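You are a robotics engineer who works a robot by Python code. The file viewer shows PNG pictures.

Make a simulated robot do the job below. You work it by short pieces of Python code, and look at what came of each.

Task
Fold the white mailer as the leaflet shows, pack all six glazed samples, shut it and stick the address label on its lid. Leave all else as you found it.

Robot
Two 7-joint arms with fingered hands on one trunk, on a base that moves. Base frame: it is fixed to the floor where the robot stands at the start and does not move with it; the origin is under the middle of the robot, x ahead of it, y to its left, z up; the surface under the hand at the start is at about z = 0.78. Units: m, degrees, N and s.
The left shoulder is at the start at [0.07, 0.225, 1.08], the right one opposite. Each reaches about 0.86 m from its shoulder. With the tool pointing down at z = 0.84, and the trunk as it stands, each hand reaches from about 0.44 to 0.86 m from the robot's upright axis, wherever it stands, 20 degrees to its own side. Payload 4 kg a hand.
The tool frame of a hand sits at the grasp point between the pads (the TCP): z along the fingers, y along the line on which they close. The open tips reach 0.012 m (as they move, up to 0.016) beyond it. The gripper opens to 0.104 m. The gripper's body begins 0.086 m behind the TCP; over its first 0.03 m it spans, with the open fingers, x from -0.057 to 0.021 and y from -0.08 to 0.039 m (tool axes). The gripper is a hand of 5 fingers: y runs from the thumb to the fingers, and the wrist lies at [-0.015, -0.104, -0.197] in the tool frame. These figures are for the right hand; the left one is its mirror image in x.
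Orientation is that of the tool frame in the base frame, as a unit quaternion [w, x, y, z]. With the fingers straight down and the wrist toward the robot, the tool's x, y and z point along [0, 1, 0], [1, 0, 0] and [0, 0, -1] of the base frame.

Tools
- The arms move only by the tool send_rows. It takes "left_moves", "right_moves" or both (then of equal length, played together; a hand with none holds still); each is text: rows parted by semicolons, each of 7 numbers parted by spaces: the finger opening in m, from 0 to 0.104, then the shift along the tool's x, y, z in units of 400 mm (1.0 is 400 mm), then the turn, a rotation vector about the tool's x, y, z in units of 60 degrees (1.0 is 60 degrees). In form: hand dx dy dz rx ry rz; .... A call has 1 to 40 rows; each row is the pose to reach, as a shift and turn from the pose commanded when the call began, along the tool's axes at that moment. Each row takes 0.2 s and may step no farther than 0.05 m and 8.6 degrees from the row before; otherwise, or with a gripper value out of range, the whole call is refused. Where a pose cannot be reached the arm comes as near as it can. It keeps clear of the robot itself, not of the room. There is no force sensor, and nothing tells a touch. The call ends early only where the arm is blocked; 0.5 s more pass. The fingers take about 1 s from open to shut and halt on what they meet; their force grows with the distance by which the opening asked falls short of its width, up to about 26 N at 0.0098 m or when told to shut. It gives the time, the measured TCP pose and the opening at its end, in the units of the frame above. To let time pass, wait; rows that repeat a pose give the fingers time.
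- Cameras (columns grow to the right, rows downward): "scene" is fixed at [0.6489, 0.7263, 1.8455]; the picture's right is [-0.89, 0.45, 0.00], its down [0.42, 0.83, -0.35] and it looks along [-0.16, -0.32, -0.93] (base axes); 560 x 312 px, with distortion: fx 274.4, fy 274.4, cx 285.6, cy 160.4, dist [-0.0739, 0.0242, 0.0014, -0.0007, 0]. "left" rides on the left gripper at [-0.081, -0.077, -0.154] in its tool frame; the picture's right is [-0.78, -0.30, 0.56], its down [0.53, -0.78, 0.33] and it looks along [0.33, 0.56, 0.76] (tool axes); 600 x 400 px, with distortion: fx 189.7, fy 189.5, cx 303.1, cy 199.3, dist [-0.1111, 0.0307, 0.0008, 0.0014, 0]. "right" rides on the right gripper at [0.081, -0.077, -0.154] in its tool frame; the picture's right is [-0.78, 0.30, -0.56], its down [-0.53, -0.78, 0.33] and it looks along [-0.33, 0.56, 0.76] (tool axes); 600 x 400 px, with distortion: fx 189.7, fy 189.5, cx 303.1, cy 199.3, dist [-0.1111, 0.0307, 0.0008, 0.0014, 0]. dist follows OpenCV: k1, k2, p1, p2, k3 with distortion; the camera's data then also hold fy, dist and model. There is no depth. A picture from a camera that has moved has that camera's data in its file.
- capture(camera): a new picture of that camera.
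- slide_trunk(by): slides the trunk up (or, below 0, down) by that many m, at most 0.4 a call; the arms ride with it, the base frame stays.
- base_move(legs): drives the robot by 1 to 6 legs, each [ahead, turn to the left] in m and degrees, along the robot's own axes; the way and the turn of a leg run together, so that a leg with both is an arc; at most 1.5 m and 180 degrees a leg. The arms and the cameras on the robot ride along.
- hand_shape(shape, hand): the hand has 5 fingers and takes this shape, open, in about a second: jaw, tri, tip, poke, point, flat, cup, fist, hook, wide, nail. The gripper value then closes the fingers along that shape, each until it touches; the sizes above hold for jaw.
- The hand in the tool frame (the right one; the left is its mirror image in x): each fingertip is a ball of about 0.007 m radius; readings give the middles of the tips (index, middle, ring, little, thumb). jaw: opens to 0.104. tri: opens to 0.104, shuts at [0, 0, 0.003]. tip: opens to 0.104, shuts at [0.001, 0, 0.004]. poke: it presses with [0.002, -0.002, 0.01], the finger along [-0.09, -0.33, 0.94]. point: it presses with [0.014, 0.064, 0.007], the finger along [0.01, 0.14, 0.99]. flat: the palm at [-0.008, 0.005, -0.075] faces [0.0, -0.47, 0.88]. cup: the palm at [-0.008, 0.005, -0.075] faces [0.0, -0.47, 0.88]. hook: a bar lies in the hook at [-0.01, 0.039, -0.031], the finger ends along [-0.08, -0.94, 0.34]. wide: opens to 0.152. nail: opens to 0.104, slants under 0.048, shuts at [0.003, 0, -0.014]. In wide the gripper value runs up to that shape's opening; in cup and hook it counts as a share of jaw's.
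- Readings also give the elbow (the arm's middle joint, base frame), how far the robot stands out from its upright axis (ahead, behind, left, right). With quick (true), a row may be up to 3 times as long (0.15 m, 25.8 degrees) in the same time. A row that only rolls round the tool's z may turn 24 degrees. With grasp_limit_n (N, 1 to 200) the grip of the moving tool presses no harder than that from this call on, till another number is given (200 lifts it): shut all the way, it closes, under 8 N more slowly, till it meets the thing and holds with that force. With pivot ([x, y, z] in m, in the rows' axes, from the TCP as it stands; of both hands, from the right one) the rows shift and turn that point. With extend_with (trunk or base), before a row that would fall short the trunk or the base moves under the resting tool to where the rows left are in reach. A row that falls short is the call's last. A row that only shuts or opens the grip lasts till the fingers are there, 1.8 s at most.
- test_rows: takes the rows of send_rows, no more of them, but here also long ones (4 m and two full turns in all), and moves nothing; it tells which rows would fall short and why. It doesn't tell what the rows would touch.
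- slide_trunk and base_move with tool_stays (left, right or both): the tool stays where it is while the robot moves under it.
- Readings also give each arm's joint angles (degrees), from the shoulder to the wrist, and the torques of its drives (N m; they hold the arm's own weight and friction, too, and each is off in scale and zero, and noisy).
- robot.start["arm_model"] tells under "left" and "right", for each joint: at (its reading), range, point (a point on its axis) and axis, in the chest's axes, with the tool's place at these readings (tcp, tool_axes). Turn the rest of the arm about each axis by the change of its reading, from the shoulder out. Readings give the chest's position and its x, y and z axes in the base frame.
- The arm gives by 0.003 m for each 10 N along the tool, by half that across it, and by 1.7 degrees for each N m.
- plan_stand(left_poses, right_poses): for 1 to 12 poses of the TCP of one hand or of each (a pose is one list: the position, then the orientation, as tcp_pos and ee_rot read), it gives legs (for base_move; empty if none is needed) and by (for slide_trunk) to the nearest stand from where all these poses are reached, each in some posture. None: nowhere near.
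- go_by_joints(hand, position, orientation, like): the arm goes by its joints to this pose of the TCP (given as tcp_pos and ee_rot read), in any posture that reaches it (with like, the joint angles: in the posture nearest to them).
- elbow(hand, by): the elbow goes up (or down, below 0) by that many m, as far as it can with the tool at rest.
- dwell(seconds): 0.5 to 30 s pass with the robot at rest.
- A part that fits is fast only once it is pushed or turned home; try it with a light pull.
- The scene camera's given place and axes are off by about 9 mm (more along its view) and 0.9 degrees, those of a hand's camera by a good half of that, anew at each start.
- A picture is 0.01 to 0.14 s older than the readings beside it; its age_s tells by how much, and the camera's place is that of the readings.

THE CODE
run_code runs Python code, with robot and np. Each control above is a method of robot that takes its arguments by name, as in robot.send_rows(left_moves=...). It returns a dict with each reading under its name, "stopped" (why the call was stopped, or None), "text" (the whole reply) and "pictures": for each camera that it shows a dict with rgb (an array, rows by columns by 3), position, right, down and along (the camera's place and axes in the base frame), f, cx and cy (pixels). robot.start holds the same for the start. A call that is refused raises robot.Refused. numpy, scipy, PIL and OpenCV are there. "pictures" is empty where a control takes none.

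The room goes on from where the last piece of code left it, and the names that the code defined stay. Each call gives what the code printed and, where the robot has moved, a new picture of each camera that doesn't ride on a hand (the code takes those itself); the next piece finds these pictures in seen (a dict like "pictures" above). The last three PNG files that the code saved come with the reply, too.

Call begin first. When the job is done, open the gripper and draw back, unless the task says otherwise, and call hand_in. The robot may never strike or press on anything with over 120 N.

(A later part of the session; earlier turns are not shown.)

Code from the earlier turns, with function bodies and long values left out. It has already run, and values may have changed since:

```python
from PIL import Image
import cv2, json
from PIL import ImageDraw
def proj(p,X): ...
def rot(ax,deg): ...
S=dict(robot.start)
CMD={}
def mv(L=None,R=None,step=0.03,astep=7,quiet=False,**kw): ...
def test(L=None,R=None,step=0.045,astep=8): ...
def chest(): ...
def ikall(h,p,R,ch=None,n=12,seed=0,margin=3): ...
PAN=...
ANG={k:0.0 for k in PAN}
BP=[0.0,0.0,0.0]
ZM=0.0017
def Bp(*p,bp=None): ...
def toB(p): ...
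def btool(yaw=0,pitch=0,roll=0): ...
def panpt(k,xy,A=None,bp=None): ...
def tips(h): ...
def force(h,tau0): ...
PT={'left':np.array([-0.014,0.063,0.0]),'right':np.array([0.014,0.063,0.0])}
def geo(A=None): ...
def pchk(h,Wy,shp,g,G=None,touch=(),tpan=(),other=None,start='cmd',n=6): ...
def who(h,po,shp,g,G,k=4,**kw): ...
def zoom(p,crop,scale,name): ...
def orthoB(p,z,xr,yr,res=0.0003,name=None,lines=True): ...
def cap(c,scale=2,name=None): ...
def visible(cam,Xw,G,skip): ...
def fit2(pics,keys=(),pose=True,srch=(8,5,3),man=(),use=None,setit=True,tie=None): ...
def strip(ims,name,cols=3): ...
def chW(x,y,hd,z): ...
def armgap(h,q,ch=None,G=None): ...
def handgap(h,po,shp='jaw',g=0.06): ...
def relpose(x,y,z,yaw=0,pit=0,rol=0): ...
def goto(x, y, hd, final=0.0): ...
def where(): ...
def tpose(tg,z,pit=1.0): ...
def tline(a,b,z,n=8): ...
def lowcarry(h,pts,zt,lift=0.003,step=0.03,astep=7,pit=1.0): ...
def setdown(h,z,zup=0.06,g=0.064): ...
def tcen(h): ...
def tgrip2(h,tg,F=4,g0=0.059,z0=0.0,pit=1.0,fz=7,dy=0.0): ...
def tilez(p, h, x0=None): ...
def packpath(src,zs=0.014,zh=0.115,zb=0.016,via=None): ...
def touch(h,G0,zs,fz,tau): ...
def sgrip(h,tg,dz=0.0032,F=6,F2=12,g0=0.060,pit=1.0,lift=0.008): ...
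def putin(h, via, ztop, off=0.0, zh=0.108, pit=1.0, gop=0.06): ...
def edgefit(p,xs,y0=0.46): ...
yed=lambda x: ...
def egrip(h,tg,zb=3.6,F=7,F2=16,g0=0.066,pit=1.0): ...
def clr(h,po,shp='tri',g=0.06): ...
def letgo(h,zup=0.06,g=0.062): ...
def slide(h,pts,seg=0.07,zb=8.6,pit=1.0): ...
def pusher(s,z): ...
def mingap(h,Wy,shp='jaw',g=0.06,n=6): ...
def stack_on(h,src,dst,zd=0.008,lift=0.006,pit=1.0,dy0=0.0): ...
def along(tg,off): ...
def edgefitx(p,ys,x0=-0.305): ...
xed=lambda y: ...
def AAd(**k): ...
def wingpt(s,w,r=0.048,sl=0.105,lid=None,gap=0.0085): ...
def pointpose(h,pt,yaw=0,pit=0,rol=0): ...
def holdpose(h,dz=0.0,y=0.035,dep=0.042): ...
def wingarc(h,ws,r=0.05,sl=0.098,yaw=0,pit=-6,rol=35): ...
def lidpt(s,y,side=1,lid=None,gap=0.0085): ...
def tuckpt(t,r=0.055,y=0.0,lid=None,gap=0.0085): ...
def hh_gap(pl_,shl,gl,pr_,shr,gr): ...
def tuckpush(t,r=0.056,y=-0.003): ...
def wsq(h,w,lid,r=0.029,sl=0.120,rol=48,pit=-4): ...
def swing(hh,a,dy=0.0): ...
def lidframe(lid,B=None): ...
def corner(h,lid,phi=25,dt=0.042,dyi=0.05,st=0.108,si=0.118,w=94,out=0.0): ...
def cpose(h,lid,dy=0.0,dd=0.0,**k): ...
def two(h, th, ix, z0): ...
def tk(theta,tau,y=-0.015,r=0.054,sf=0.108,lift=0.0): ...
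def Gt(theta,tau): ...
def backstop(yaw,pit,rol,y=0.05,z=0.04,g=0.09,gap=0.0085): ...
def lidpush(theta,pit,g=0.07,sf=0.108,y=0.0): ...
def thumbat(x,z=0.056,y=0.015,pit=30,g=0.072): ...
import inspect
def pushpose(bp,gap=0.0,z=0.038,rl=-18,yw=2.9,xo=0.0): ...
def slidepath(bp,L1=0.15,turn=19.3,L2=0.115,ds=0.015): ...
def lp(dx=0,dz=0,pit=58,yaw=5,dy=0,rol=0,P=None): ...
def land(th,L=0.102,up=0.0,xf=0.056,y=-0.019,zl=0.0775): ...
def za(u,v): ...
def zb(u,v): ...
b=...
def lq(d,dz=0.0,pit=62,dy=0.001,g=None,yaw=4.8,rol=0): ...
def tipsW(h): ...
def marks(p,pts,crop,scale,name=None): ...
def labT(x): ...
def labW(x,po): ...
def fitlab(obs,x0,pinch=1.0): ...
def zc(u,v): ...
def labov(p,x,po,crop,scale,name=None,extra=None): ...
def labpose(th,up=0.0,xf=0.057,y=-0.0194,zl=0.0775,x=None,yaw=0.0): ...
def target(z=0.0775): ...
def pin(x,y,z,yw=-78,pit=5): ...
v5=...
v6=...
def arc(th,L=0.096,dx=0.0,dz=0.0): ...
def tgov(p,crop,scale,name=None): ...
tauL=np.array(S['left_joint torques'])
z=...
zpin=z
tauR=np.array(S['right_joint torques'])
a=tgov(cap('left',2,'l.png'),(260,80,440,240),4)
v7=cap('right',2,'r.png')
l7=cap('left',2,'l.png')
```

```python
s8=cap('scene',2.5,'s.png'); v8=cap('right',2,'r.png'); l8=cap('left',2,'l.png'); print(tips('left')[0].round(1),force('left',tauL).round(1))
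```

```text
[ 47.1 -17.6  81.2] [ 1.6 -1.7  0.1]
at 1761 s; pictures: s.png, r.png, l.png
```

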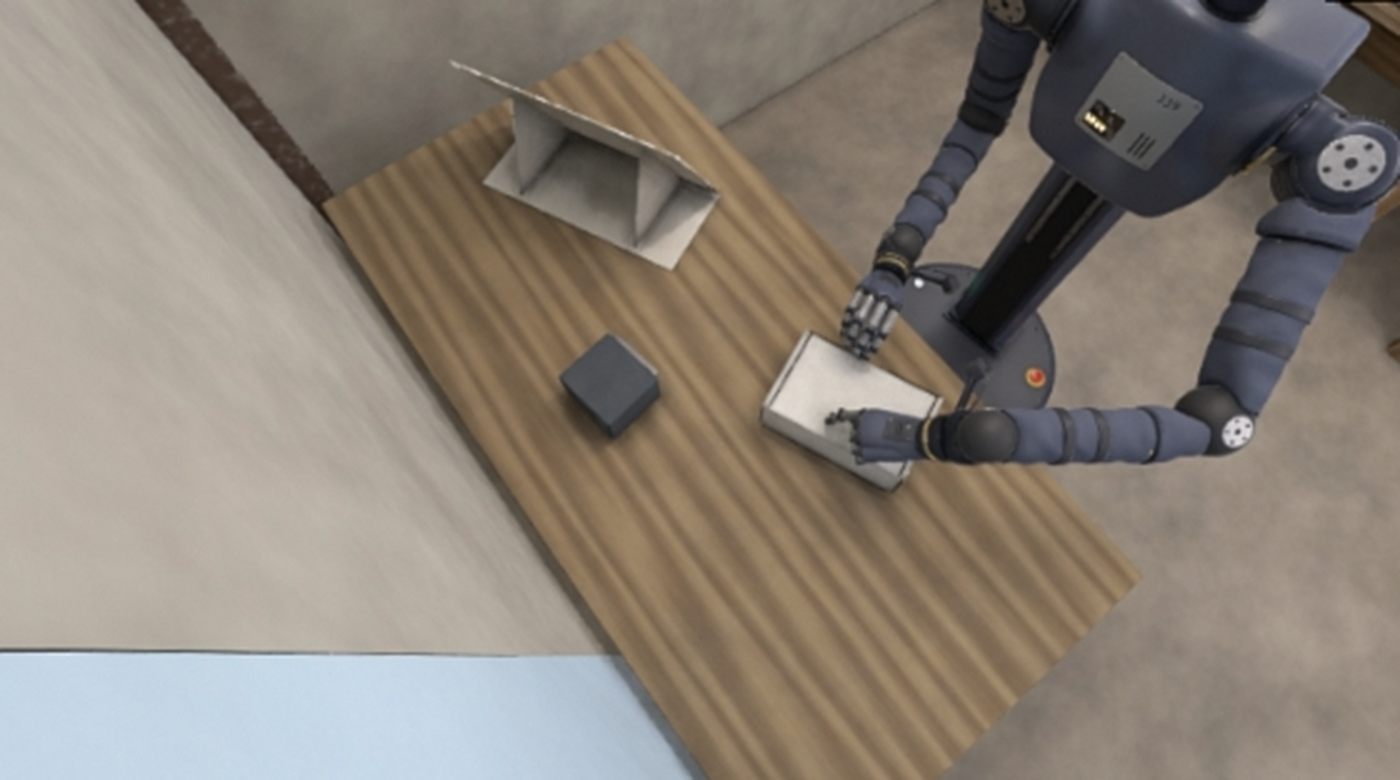

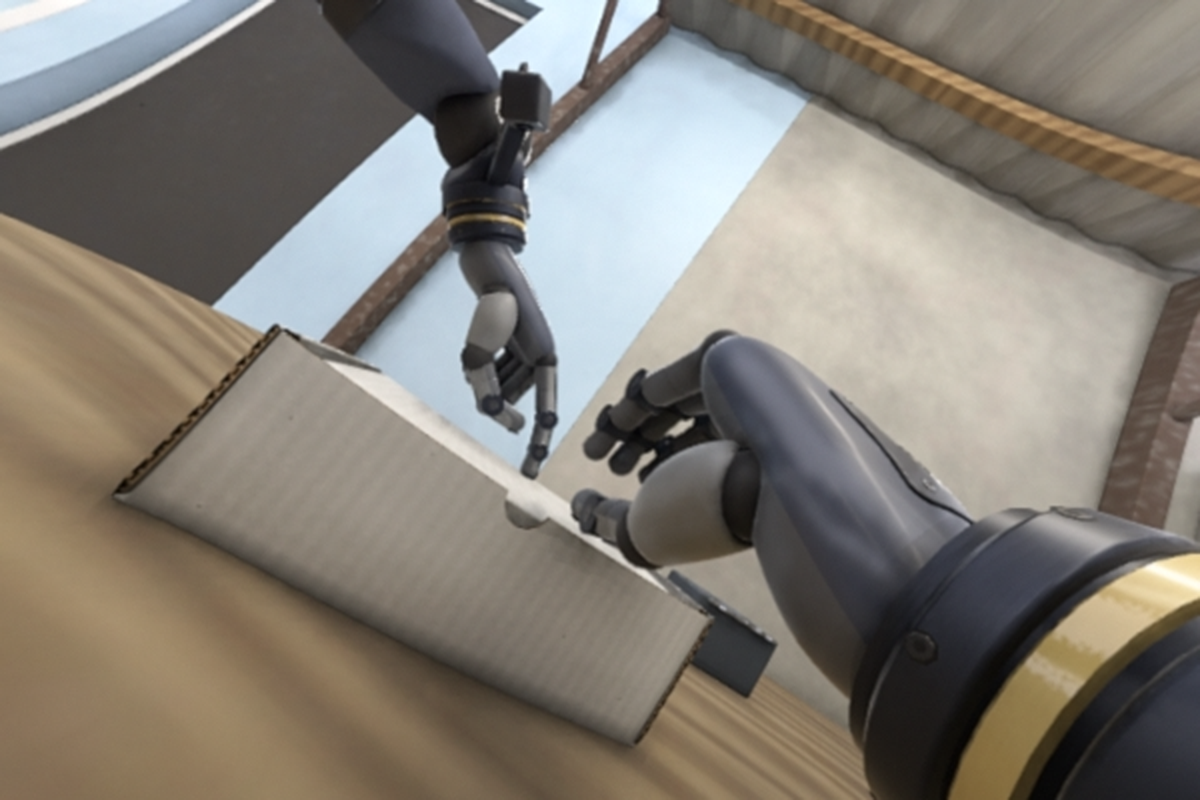

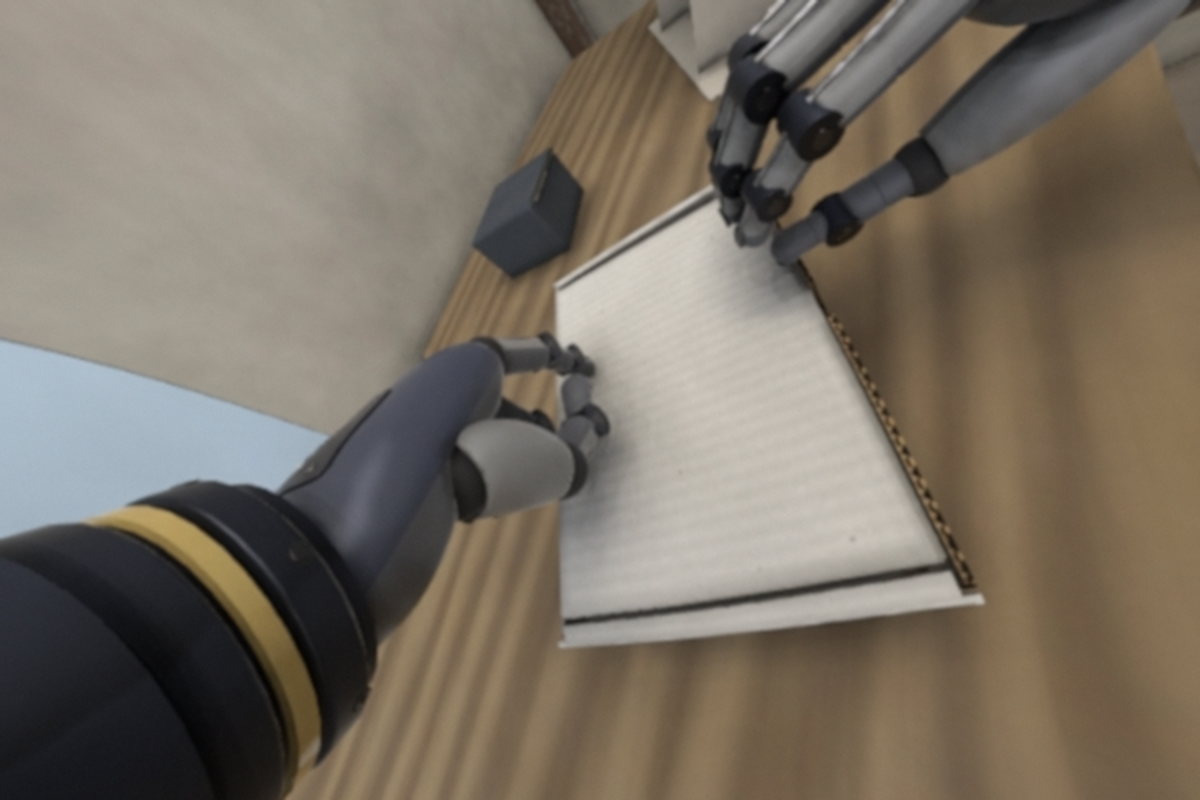

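```python
mv(L=[pin(0.048,-0.0194,0.095)],step=0.002,quiet=True); a=cap('left',2,'l.png')
Wr=[arc(13.5,dx=-0.05,dz=0.02)+(0.014,),arc(13.5,dx=-0.07,dz=0.08)+(0.014,)]
mv(L=[pin(0.048,-0.0,0.11),pin(0.06,0.02,0.14)],R=Wr,step=0.01)
robot.dwell(seconds=2)
s8=cap('scene',2.5,'s.png'); v8=cap('right',2,'r.png'); l8=cap('left',2,'l.png')
```

```text
left p [0.2928 0.6109 0.9137] err mm [-1.1  1.  -0.8] deg 0.3 gap 0.096 q [54.7, 30.1, -57.8, 84.2, 73.7, -58.4, -22.9] elb [-0.0624, 0.8284, 1.0699]
right p [0.2043 0.4307 0.959 ] err mm [-0.8  0.2  0.2] deg 0.5 gap 0.0125 q [-23.7, 6.5, -15.2, 122.5, -28.7, 6.0, 24.0] elb [-0.2305, 0.1204, 0.9231]
at 1767 s; pictures: scene, s.png, r.png, l.png
```

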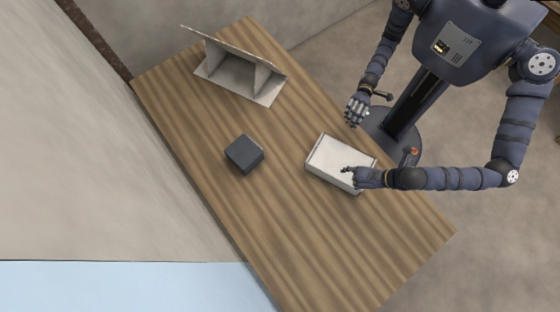

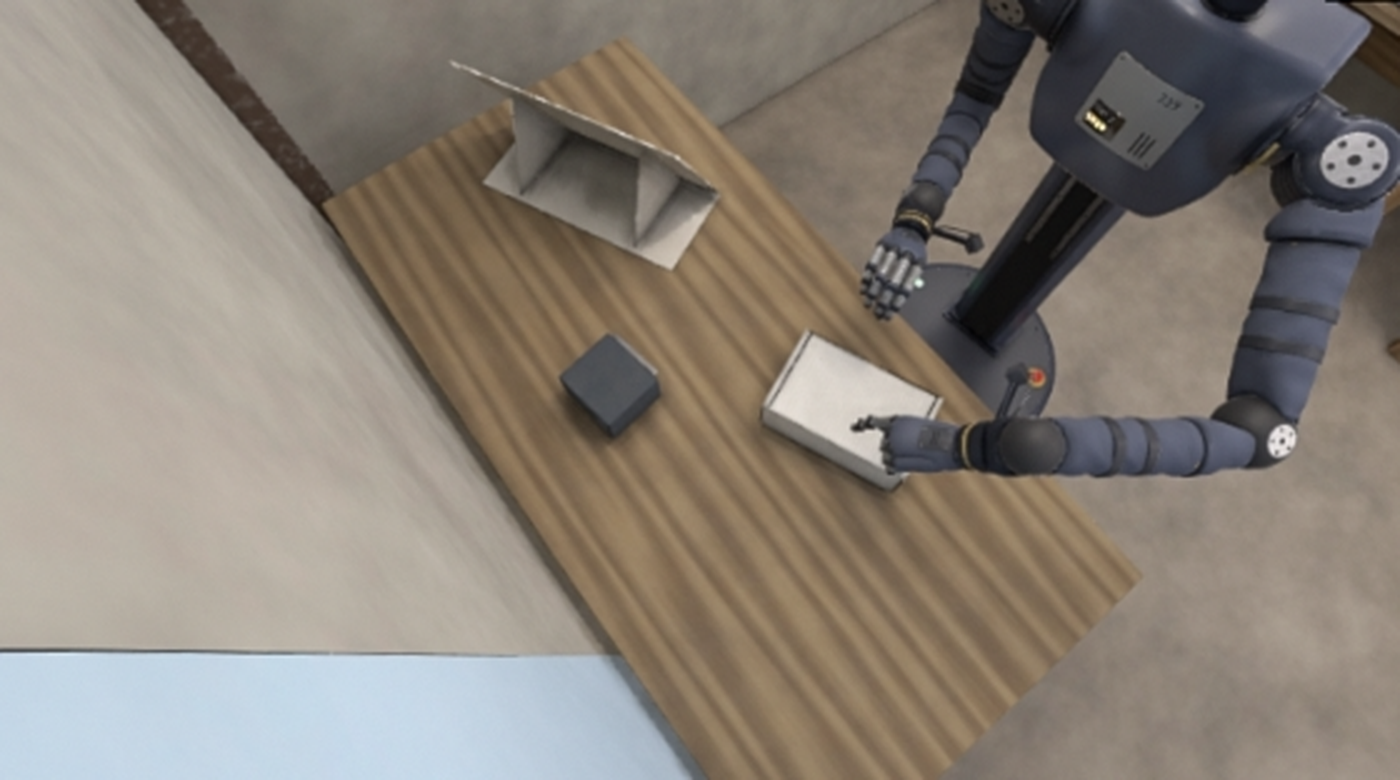

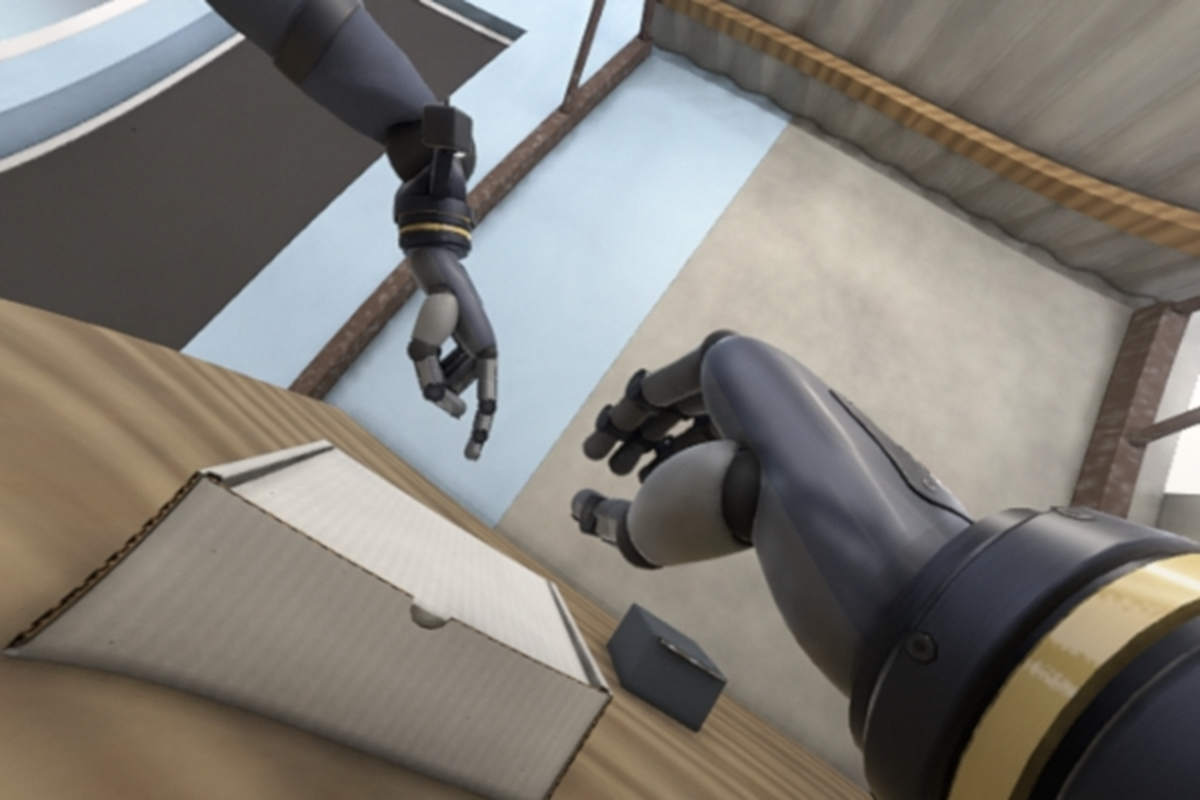

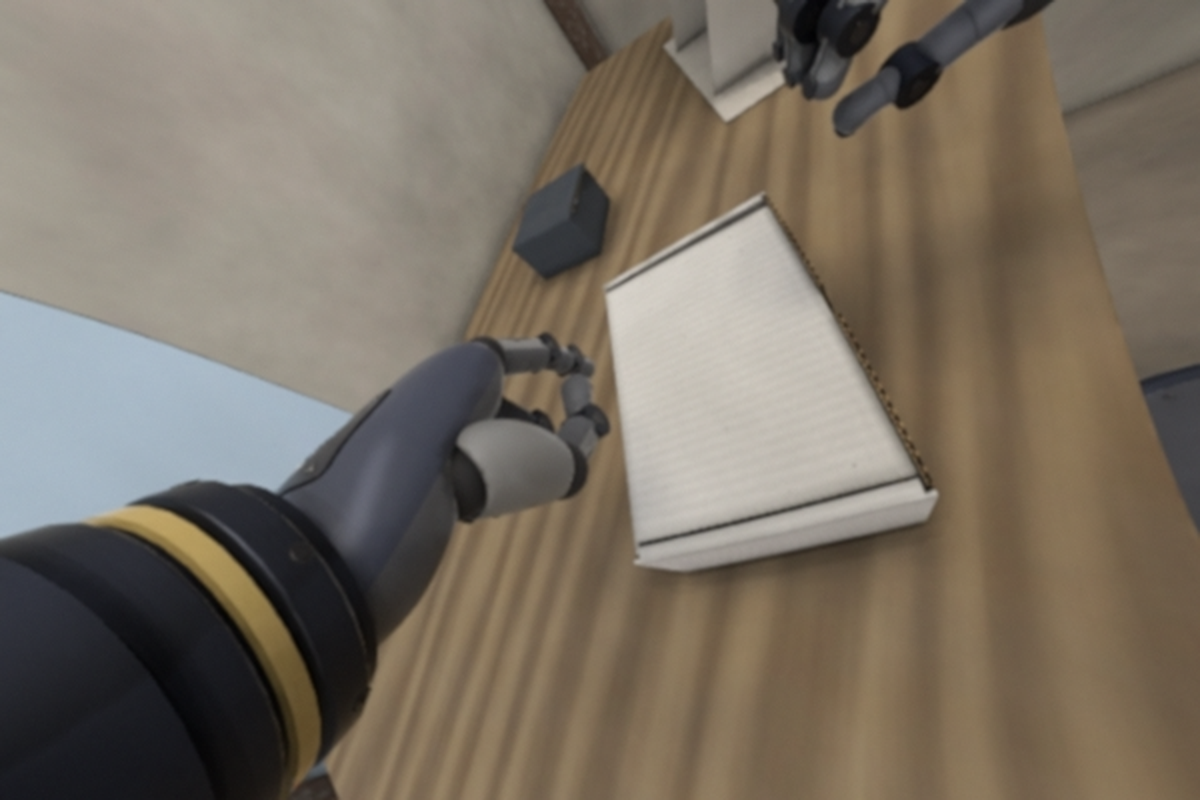

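```python
for k in ('F','B','lid','T','WL','OL','SL','IL'):
    print(k,PAN[k])
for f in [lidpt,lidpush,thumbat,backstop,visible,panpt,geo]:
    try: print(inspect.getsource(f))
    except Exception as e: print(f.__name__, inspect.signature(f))
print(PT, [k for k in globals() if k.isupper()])
zoom(v8,(180,275,260,335),12,'a.png')
```

```text
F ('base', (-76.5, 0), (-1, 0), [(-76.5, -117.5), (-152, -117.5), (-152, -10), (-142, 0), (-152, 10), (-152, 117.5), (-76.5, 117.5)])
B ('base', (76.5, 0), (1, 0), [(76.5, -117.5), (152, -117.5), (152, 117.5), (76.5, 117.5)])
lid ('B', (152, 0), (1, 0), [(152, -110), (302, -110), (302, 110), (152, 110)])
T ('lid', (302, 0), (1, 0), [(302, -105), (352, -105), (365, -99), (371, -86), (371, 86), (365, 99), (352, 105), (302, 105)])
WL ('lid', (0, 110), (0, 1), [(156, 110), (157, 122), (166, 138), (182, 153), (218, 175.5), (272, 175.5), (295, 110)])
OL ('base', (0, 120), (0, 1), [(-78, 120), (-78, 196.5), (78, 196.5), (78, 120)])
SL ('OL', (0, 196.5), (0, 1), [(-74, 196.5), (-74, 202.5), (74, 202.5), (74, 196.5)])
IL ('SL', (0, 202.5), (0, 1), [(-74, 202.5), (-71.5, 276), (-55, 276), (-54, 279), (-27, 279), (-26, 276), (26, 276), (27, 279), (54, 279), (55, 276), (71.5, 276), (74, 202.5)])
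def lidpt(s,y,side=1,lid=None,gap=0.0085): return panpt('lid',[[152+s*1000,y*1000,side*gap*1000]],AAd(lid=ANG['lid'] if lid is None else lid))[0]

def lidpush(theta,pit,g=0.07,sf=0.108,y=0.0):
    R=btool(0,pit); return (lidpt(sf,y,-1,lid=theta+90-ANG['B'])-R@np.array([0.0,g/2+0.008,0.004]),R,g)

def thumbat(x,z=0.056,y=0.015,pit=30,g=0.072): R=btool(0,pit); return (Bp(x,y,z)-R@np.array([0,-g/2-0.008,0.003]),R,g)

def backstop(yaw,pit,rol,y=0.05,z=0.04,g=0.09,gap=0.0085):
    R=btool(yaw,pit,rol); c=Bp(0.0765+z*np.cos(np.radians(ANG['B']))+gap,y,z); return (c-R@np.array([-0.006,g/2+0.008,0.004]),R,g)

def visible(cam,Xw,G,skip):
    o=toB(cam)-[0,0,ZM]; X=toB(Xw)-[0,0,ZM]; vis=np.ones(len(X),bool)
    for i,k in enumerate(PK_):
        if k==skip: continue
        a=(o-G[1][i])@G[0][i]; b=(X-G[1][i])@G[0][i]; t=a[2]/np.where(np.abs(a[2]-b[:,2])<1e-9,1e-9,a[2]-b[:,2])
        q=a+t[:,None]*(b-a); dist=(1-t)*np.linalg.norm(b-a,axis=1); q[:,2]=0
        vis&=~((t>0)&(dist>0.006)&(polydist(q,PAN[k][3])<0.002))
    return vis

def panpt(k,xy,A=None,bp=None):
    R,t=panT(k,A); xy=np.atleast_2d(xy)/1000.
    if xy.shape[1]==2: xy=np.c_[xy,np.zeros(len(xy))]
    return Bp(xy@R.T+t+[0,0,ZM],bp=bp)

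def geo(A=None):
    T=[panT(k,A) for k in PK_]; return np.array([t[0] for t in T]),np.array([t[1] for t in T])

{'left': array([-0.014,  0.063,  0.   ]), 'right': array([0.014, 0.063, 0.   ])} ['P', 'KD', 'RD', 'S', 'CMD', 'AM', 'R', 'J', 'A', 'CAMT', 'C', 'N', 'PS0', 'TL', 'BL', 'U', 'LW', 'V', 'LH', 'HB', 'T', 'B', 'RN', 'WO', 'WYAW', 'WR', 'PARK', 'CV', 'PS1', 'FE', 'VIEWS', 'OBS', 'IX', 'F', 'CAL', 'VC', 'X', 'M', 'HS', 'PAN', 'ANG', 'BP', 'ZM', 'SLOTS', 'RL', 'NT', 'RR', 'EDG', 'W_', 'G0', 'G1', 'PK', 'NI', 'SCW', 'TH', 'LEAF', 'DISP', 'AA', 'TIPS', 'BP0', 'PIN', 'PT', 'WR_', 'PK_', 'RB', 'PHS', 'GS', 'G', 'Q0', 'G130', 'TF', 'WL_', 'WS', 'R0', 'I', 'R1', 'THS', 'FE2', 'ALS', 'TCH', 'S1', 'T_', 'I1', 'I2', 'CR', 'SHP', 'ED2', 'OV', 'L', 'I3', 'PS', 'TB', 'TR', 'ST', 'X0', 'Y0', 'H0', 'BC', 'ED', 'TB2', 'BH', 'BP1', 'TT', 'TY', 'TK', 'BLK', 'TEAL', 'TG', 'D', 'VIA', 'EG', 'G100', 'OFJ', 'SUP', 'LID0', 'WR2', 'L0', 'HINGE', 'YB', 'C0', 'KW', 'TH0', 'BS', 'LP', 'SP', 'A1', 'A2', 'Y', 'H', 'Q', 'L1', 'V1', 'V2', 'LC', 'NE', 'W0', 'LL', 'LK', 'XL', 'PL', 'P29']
at 1767 s; pictures: a.png
```

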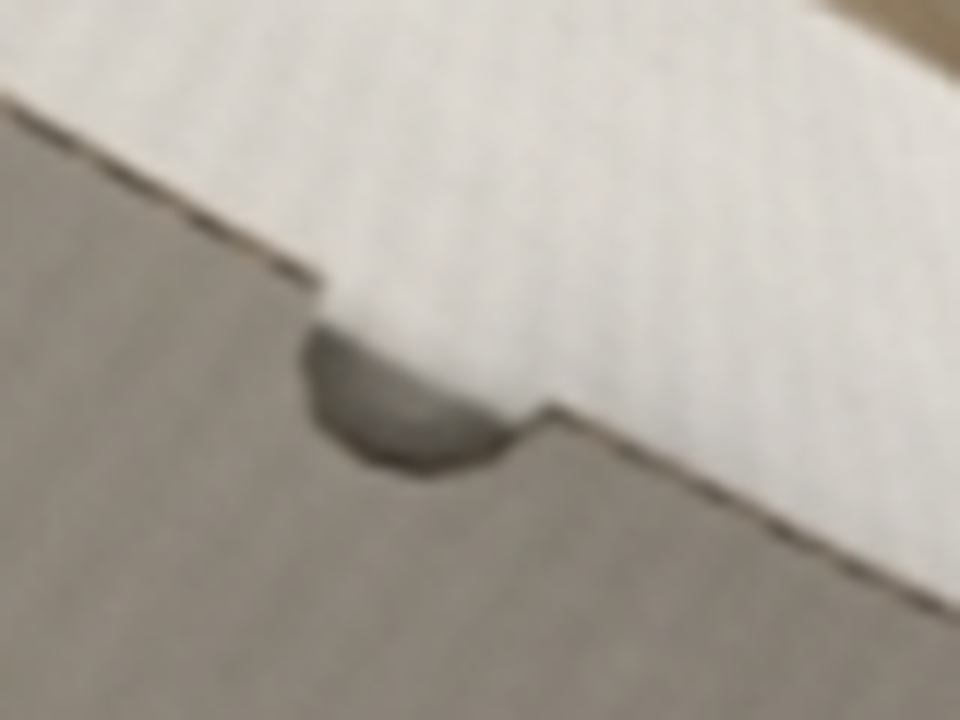

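```python
def orthoF(p,x=-0.078,yr=(-0.03,0.03),zr=(0.05,0.09),res=0.0001,name=None,grid=0.005):
    ys=np.arange(yr[1],yr[0],-res); zs=np.arange(zr[1],zr[0],-res); Yy,Zz=np.meshgrid(ys,zs)
    uv=proj(p,Bp(np.stack([np.full(Yy.size,x),Yy.ravel(),Zz.ravel()],1))).astype(np.float32)
    I=Image.fromarray(cv2.remap(p['rgb'],uv[:,0].reshape(Yy.shape),uv[:,1].reshape(Yy.shape),cv2.INTER_CUBIC)); d=ImageDraw.Draw(I,'RGBA')
    for z in np.arange(np.ceil(zr[0]/grid)*grid,zr[1],grid): r=(zr[1]-z)/res; d.line([(0,r),(I.width,r)],fill=(255,0,0,50)); d.text((2,r),'%.0f'%(z*1000),fill=(0,60,255,255))
    for y in np.arange(np.ceil(yr[0]/grid)*grid,yr[1],grid): c=(yr[1]-y)/res; d.line([(c,0),(c,I.height)],fill=(255,0,0,50)); d.text((c,2),'%.0f'%(y*1000),fill=(0,60,255,255))
    if name: I.save(name)
    return I
print(toB(np.array(v7['position'])),toB(np.array(v6['position'])),toB(np.array(v5['position'])),ZM)
strip([orthoF(v7),orthoF(v6)],'a.png')
print(np.round(toB(panpt('F',[[-152,20]])),4),np.round(toB(panpt('lid',[[302,0],[152,0]])),4))
```

```text
[-0.2448  0.0497  0.0969] [-0.201   0.0514  0.1211] [-0.1972  0.0524  0.1705] 0.0017
[[-0.0765  0.02    0.0772]] [[-0.0764  0.      0.074 ]
 [ 0.0736 -0.      0.0771]]
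at 1767 s; pictures: a.png
```

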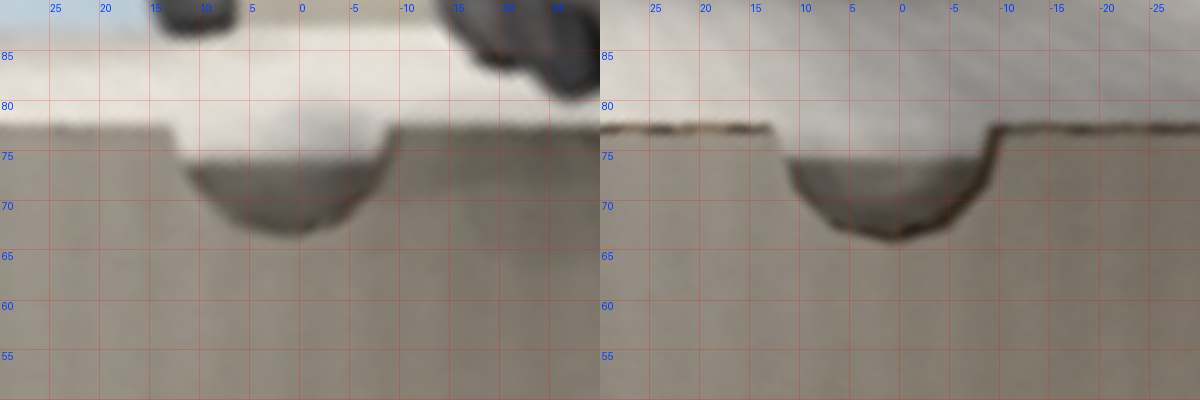

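```python
def thp(x,z,y=0.0017,pit=70,g=0.02,rol=0):
    R=btool(0,pit,rol); return (Bp(x,y,z)-R@np.array([0,-0.0078-g/2,0.0028]),R,g)
Wy=[thp(-0.115,0.11),thp(-0.10,0.077)]
pchk('right',Wy,'jaw',0.02); print(who('right',thp(-0.10,0.077)[:2],'jaw',0.02,geo(),k=8))
print(min(hh_gap(CMD['left'],'point',0.0,w,'jaw',0.02)[2] for w in Wy+[thp(-0.055,0.165)]))
r=test(R=Wy+[thp(-0.083,0.075),thp(-0.08,0.11),thp(-0.055,0.165)])
if 'every row' in r['text']:
    mv(R=Wy,step=0.012,astep=2,grasp_limit_n=200)
    print(tips('right').round(1)); tauR=np.array(S['right_joint torques'])
    v9=cap('right',2,'r.png'); l9=cap('left',2,'l.png')
    fit2([v9],(),srch=(5,3),use=['F','OL','OR','SL','SR'],setit=False)
    orthoF(v9,yr=(-0.04,0.04),name='a.png')
```

```text
gaps ['ttip 44', 'ttip 16']
{'ttip': 16, 't2': 22, 'mtip': 26, 'itip': 26, 'rtip': 28, 'm2': 30, 'i2': 30, 'r2': 33}
91
7 rows: every row is in reach
right fingertips at the last pose, as now bent (base frame): [[0.247, 0.49, 0.975], [0.256, 0.476, 0.975], [0.262, 0.459, 0.977], [0.26, 0.442, 0.983], [0.241, 0.479, 0.948]]
right p [0.2054 0.4567 0.8746] err mm [ 0.9  0.3 -0.1] deg 0.3 gap 0.0177 q [-22.0, -3.1, -13.4, 100.7, -13.8, 27.5, 6.2] elb [-0.2331, 0.1777, 0.9168]
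[[ -85.9    7.8  109. ]
 [ -86.9   -8.8  108.8]
 [ -90.1  -25.6  110.3]
 [-100.2  -41.2  116.8]
 [ -99.     0.8   76.7]]
fit2 [-89.5 -32.7  18.7] {} n 48 med px 0.53
at 1770 s; pictures: scene, r.png, l.png, a.png
```

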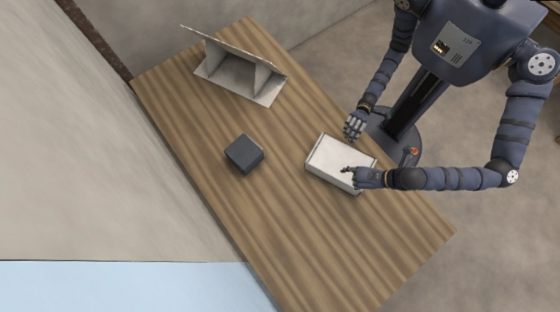

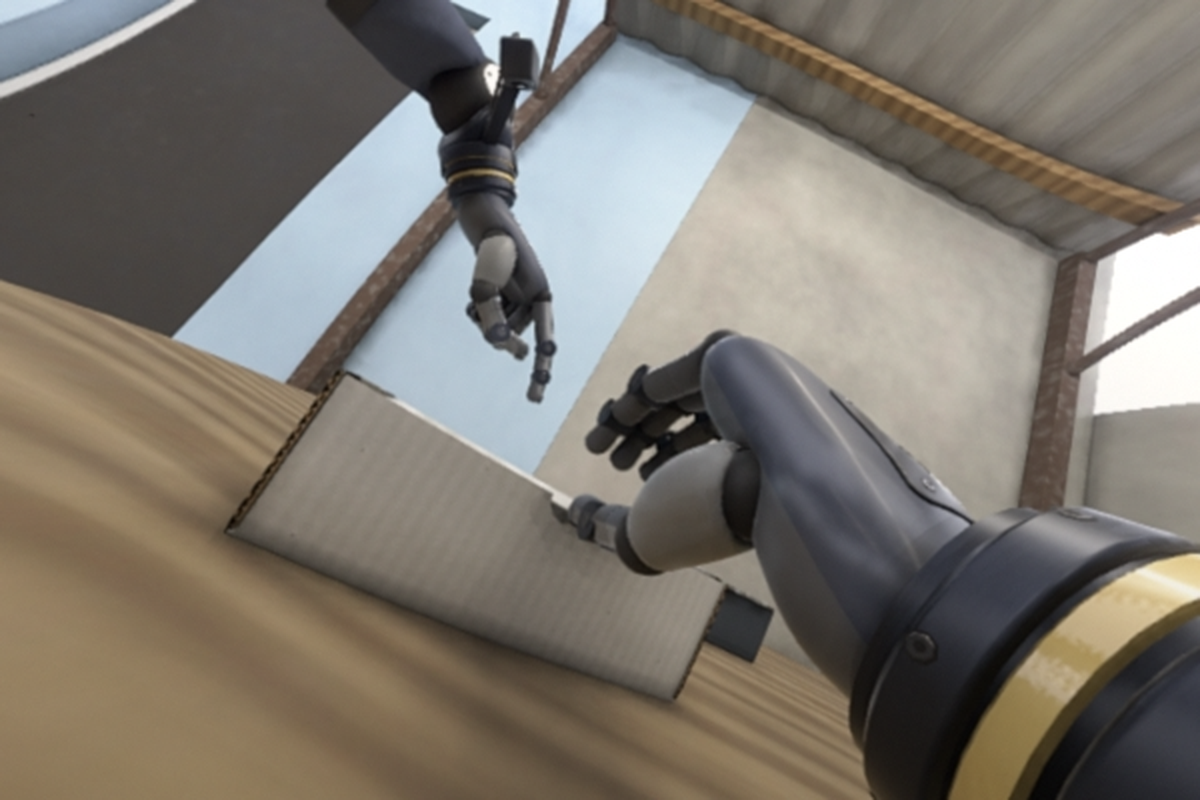

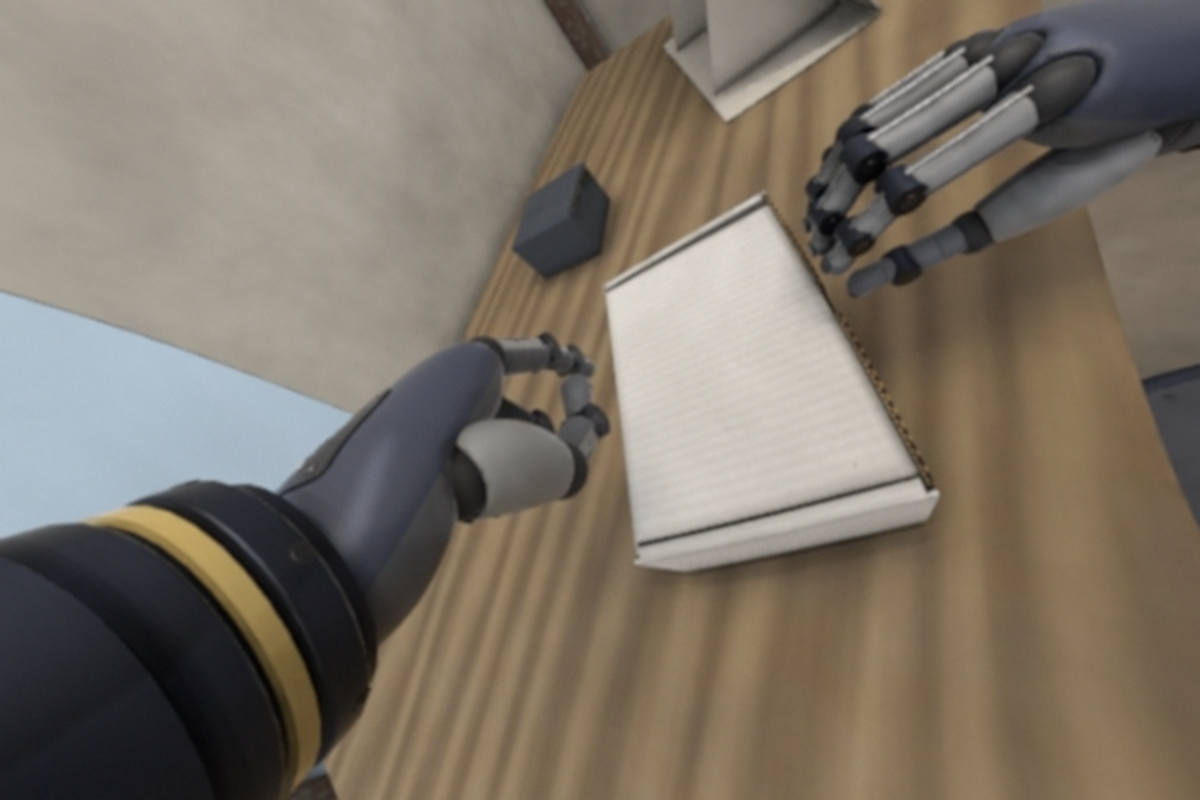

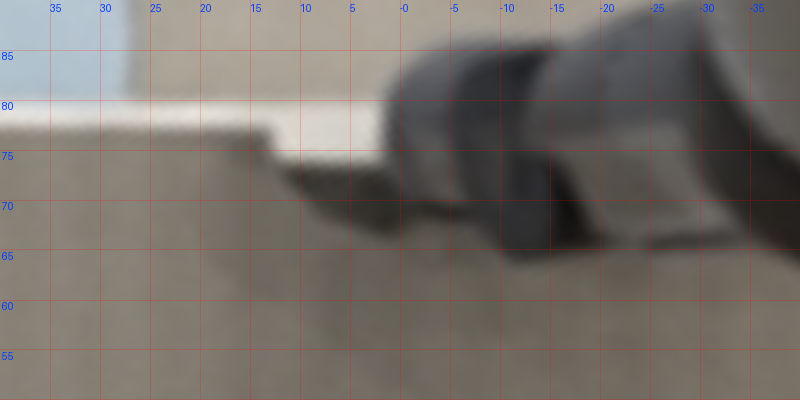

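```python
mv(R=[thp(-0.092,0.076,y=0.0025)],step=0.003,quiet=True); tauR=np.array(S['right_joint torques'])
ims=[]
for x in np.arange(-0.090,-0.0775,0.0015):
    mv(R=[thp(x,0.076,y=0.0025)],step=0.002,quiet=True); f=force('right',tauR)@rot([0,0,1],BP[2]); print(round(x,4),tips('right')[4].round(1),f.round(1))
    if f[0]<-4.5: break
xq=x
v9=cap('right',2,'r.png'); l9=cap('left',2,'l.png')
orthoF(v9,yr=(-0.04,0.04),name='a.png'); zoom(l9,(370,90,480,200),8,'l.png')
```

```text
-0.09 [-88.    2.2  76.3] [-1.   0.4 -0.4]
-0.0885 [-87.    1.8  75.8] [-1.2  0.4 -0.1]
-0.087 [-86.7   1.2  76.7] [-1.6 -0.2  0.2]
-0.0855 [-85.    1.6  76.8] [-0.5  1.2 -0.3]
-0.084 [-83.7   2.4  74.8] [-3.4 -0.2 -0.2]
-0.0825 [-83.5   2.3  75. ] [-2.9  0.3 -0.2]
-0.081 [-83.3   2.1  75.6] [-4.9  0.3  0.1]
at 1774 s; pictures: scene, r.png, a.png, l.png
```

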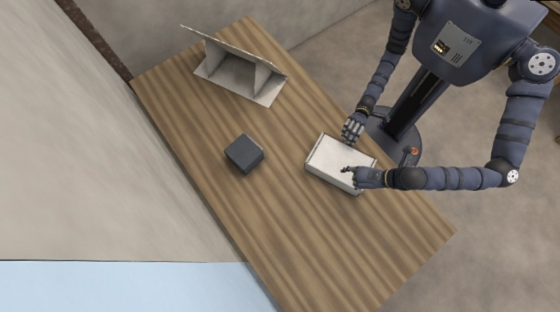

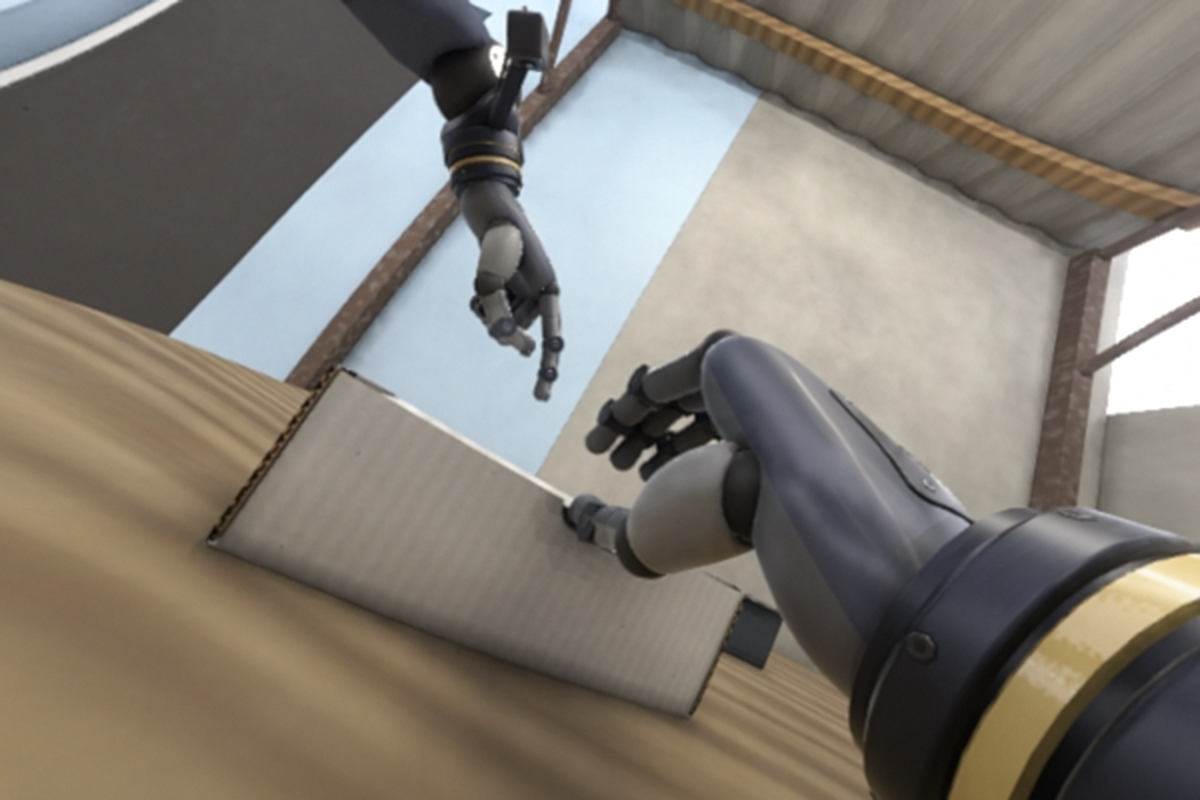

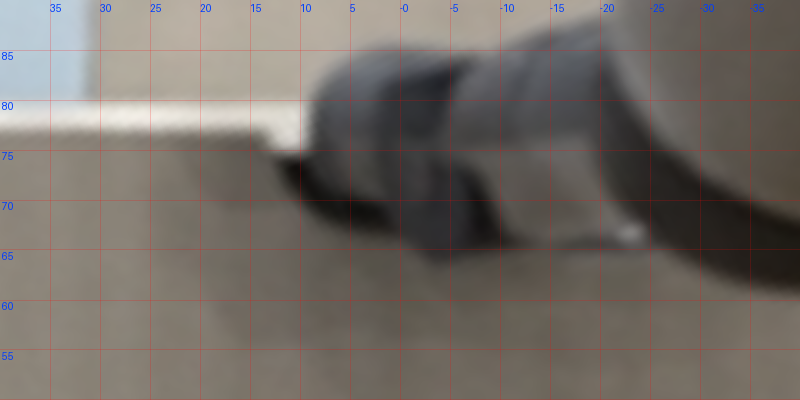

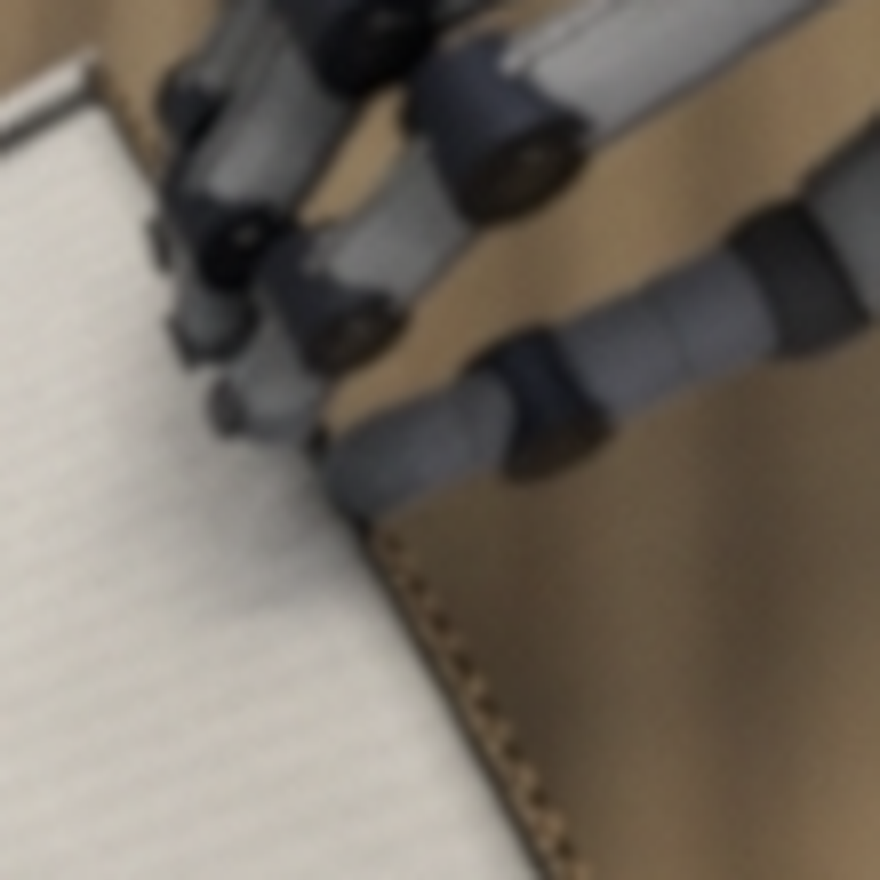

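```python
ims=[orthoF(v9,yr=(-0.01,0.05),zr=(0.06,0.10))]
for x,z in ((-0.0805,0.079),(-0.080,0.082)):
    mv(R=[thp(x,z,y=0.0025)],step=0.001,quiet=True); f=force('right',tauR)@rot([0,0,1],BP[2]); print(round(x,4),tips('right')[4].round(1),f.round(1))
    v9=cap('right',2,'r.png'); ims.append(orthoF(v9,yr=(-0.01,0.05),zr=(0.06,0.10)))
strip(ims,'a.png'); l9=cap('left',2,'l.png')
```

```text
-0.0805 [-80.4   3.2  77.7] [-1.  -0.4 -0.8]
-0.08 [-80.    2.4  84.1] [-0.3  1.1  0.1]
at 1777 s; pictures: scene, r.png, a.png, l.png
```

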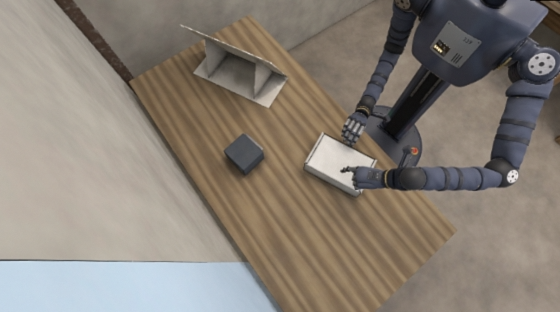

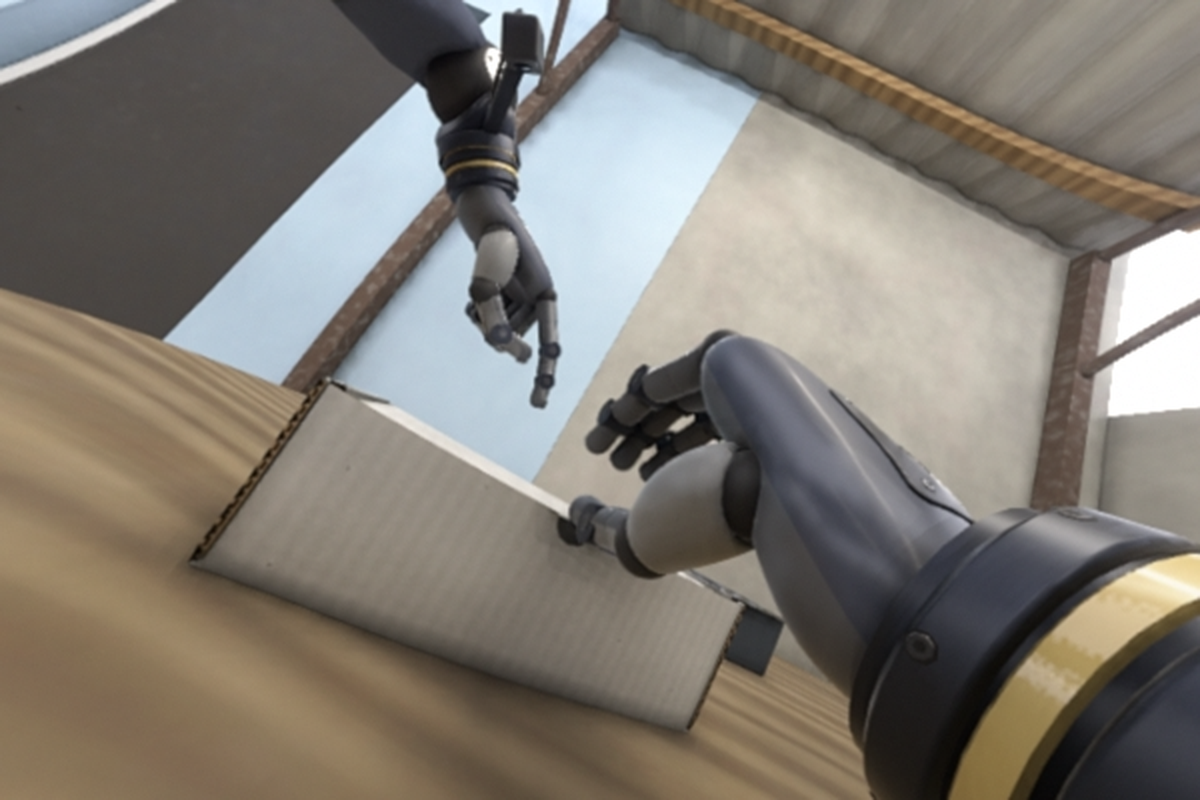

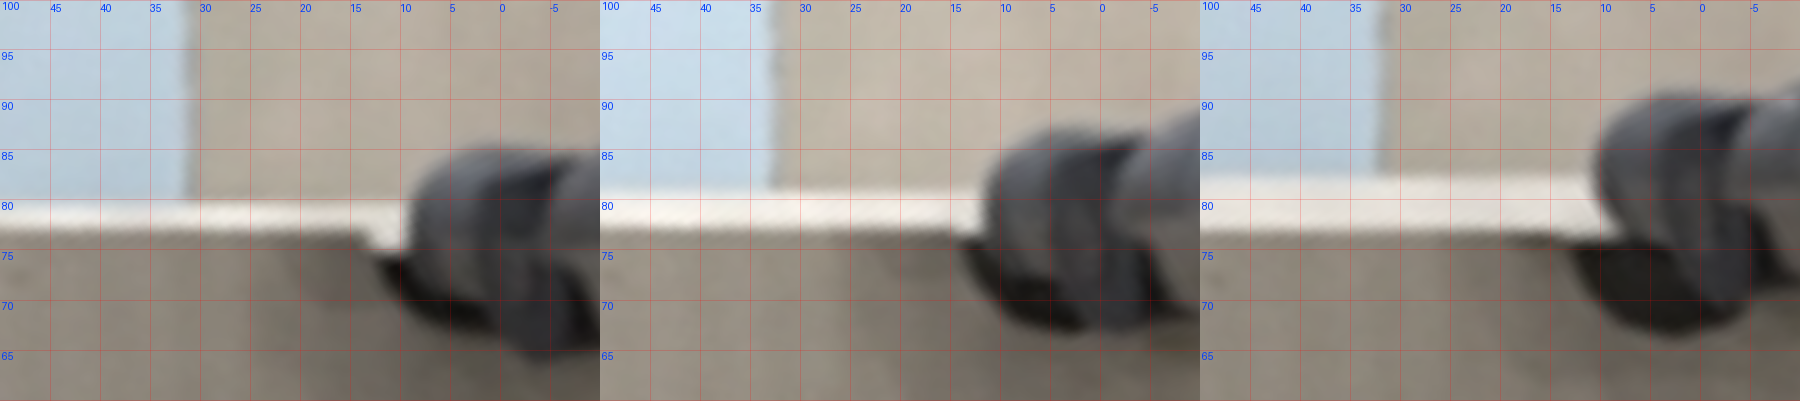

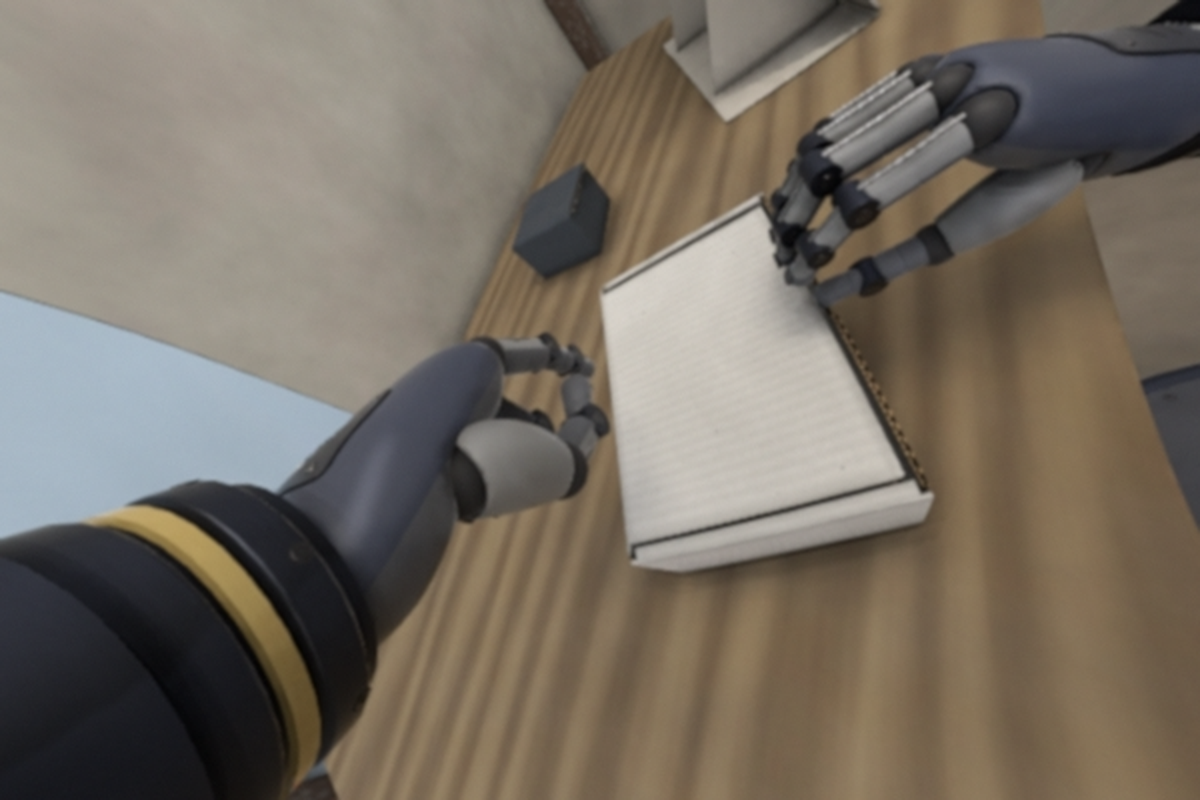

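```python
print(BP,ANG['B'],ANG['lid'])
fit2([l9],('B','lid'),srch=(5,3),use=['F','lid','OL','OR','SL','SR','B'],setit=False)
fit2([l8],('B','lid'),srch=(5,3),use=['F','lid','OL','OR','SL','SR','B'],setit=False)
a=orthoB(l8,0.077,xr=(-0.1,0.1),yr=(-0.135,0.135),res=0.0004,grid=0.02); b=orthoB(l9,0.077,xr=(-0.1,0.1),yr=(-0.135,0.135),res=0.0004,grid=0.02); strip([a,b],'a.png')
for yw in (-80,-95,-110):
    for rol in (-10,-25):
        PL=pointpose('left',Bp(0.088,0.0,0.064),yw,0,rol)
        sol=ikall('left',*PL[:2],ch=chest(),n=2)
        print(yw,rol,who('left',PL[:2],'point',0.0,geo(),k=4),who('left',PL[:2],'point',0.0,geo(AAd(lid=50)),k=3),[q.round(0) for q in sol[:1]])
```

```text
[-0.0918, -0.0357, 18.8] 92.2 89
fit2 [-92.2 -31.6  18.9] {'B': 92.2, 'lid': 89.0} n 57 med px 0.56
fit2 [-91.5 -31.6  18.5] {'B': 92.2, 'lid': 89.0} n 69 med px 0.52
Traceback (most recent call last):
  File "code328", line 4, in <module>
    a=orthoB(l8,0.077,xr=(-0.1,0.1),yr=(-0.135,0.135),res=0.0004,grid=0.02); b=orthoB(l9,0.077,xr=(-0.1,0.1),yr=(-0.135,0.135),res=0.0004,grid=0.02); strip([a,b],'a.png')
TypeError: orthoB() got an unexpected keyword argument 'grid'
at 1777 s; pictures: none, as the robot has not moved
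```

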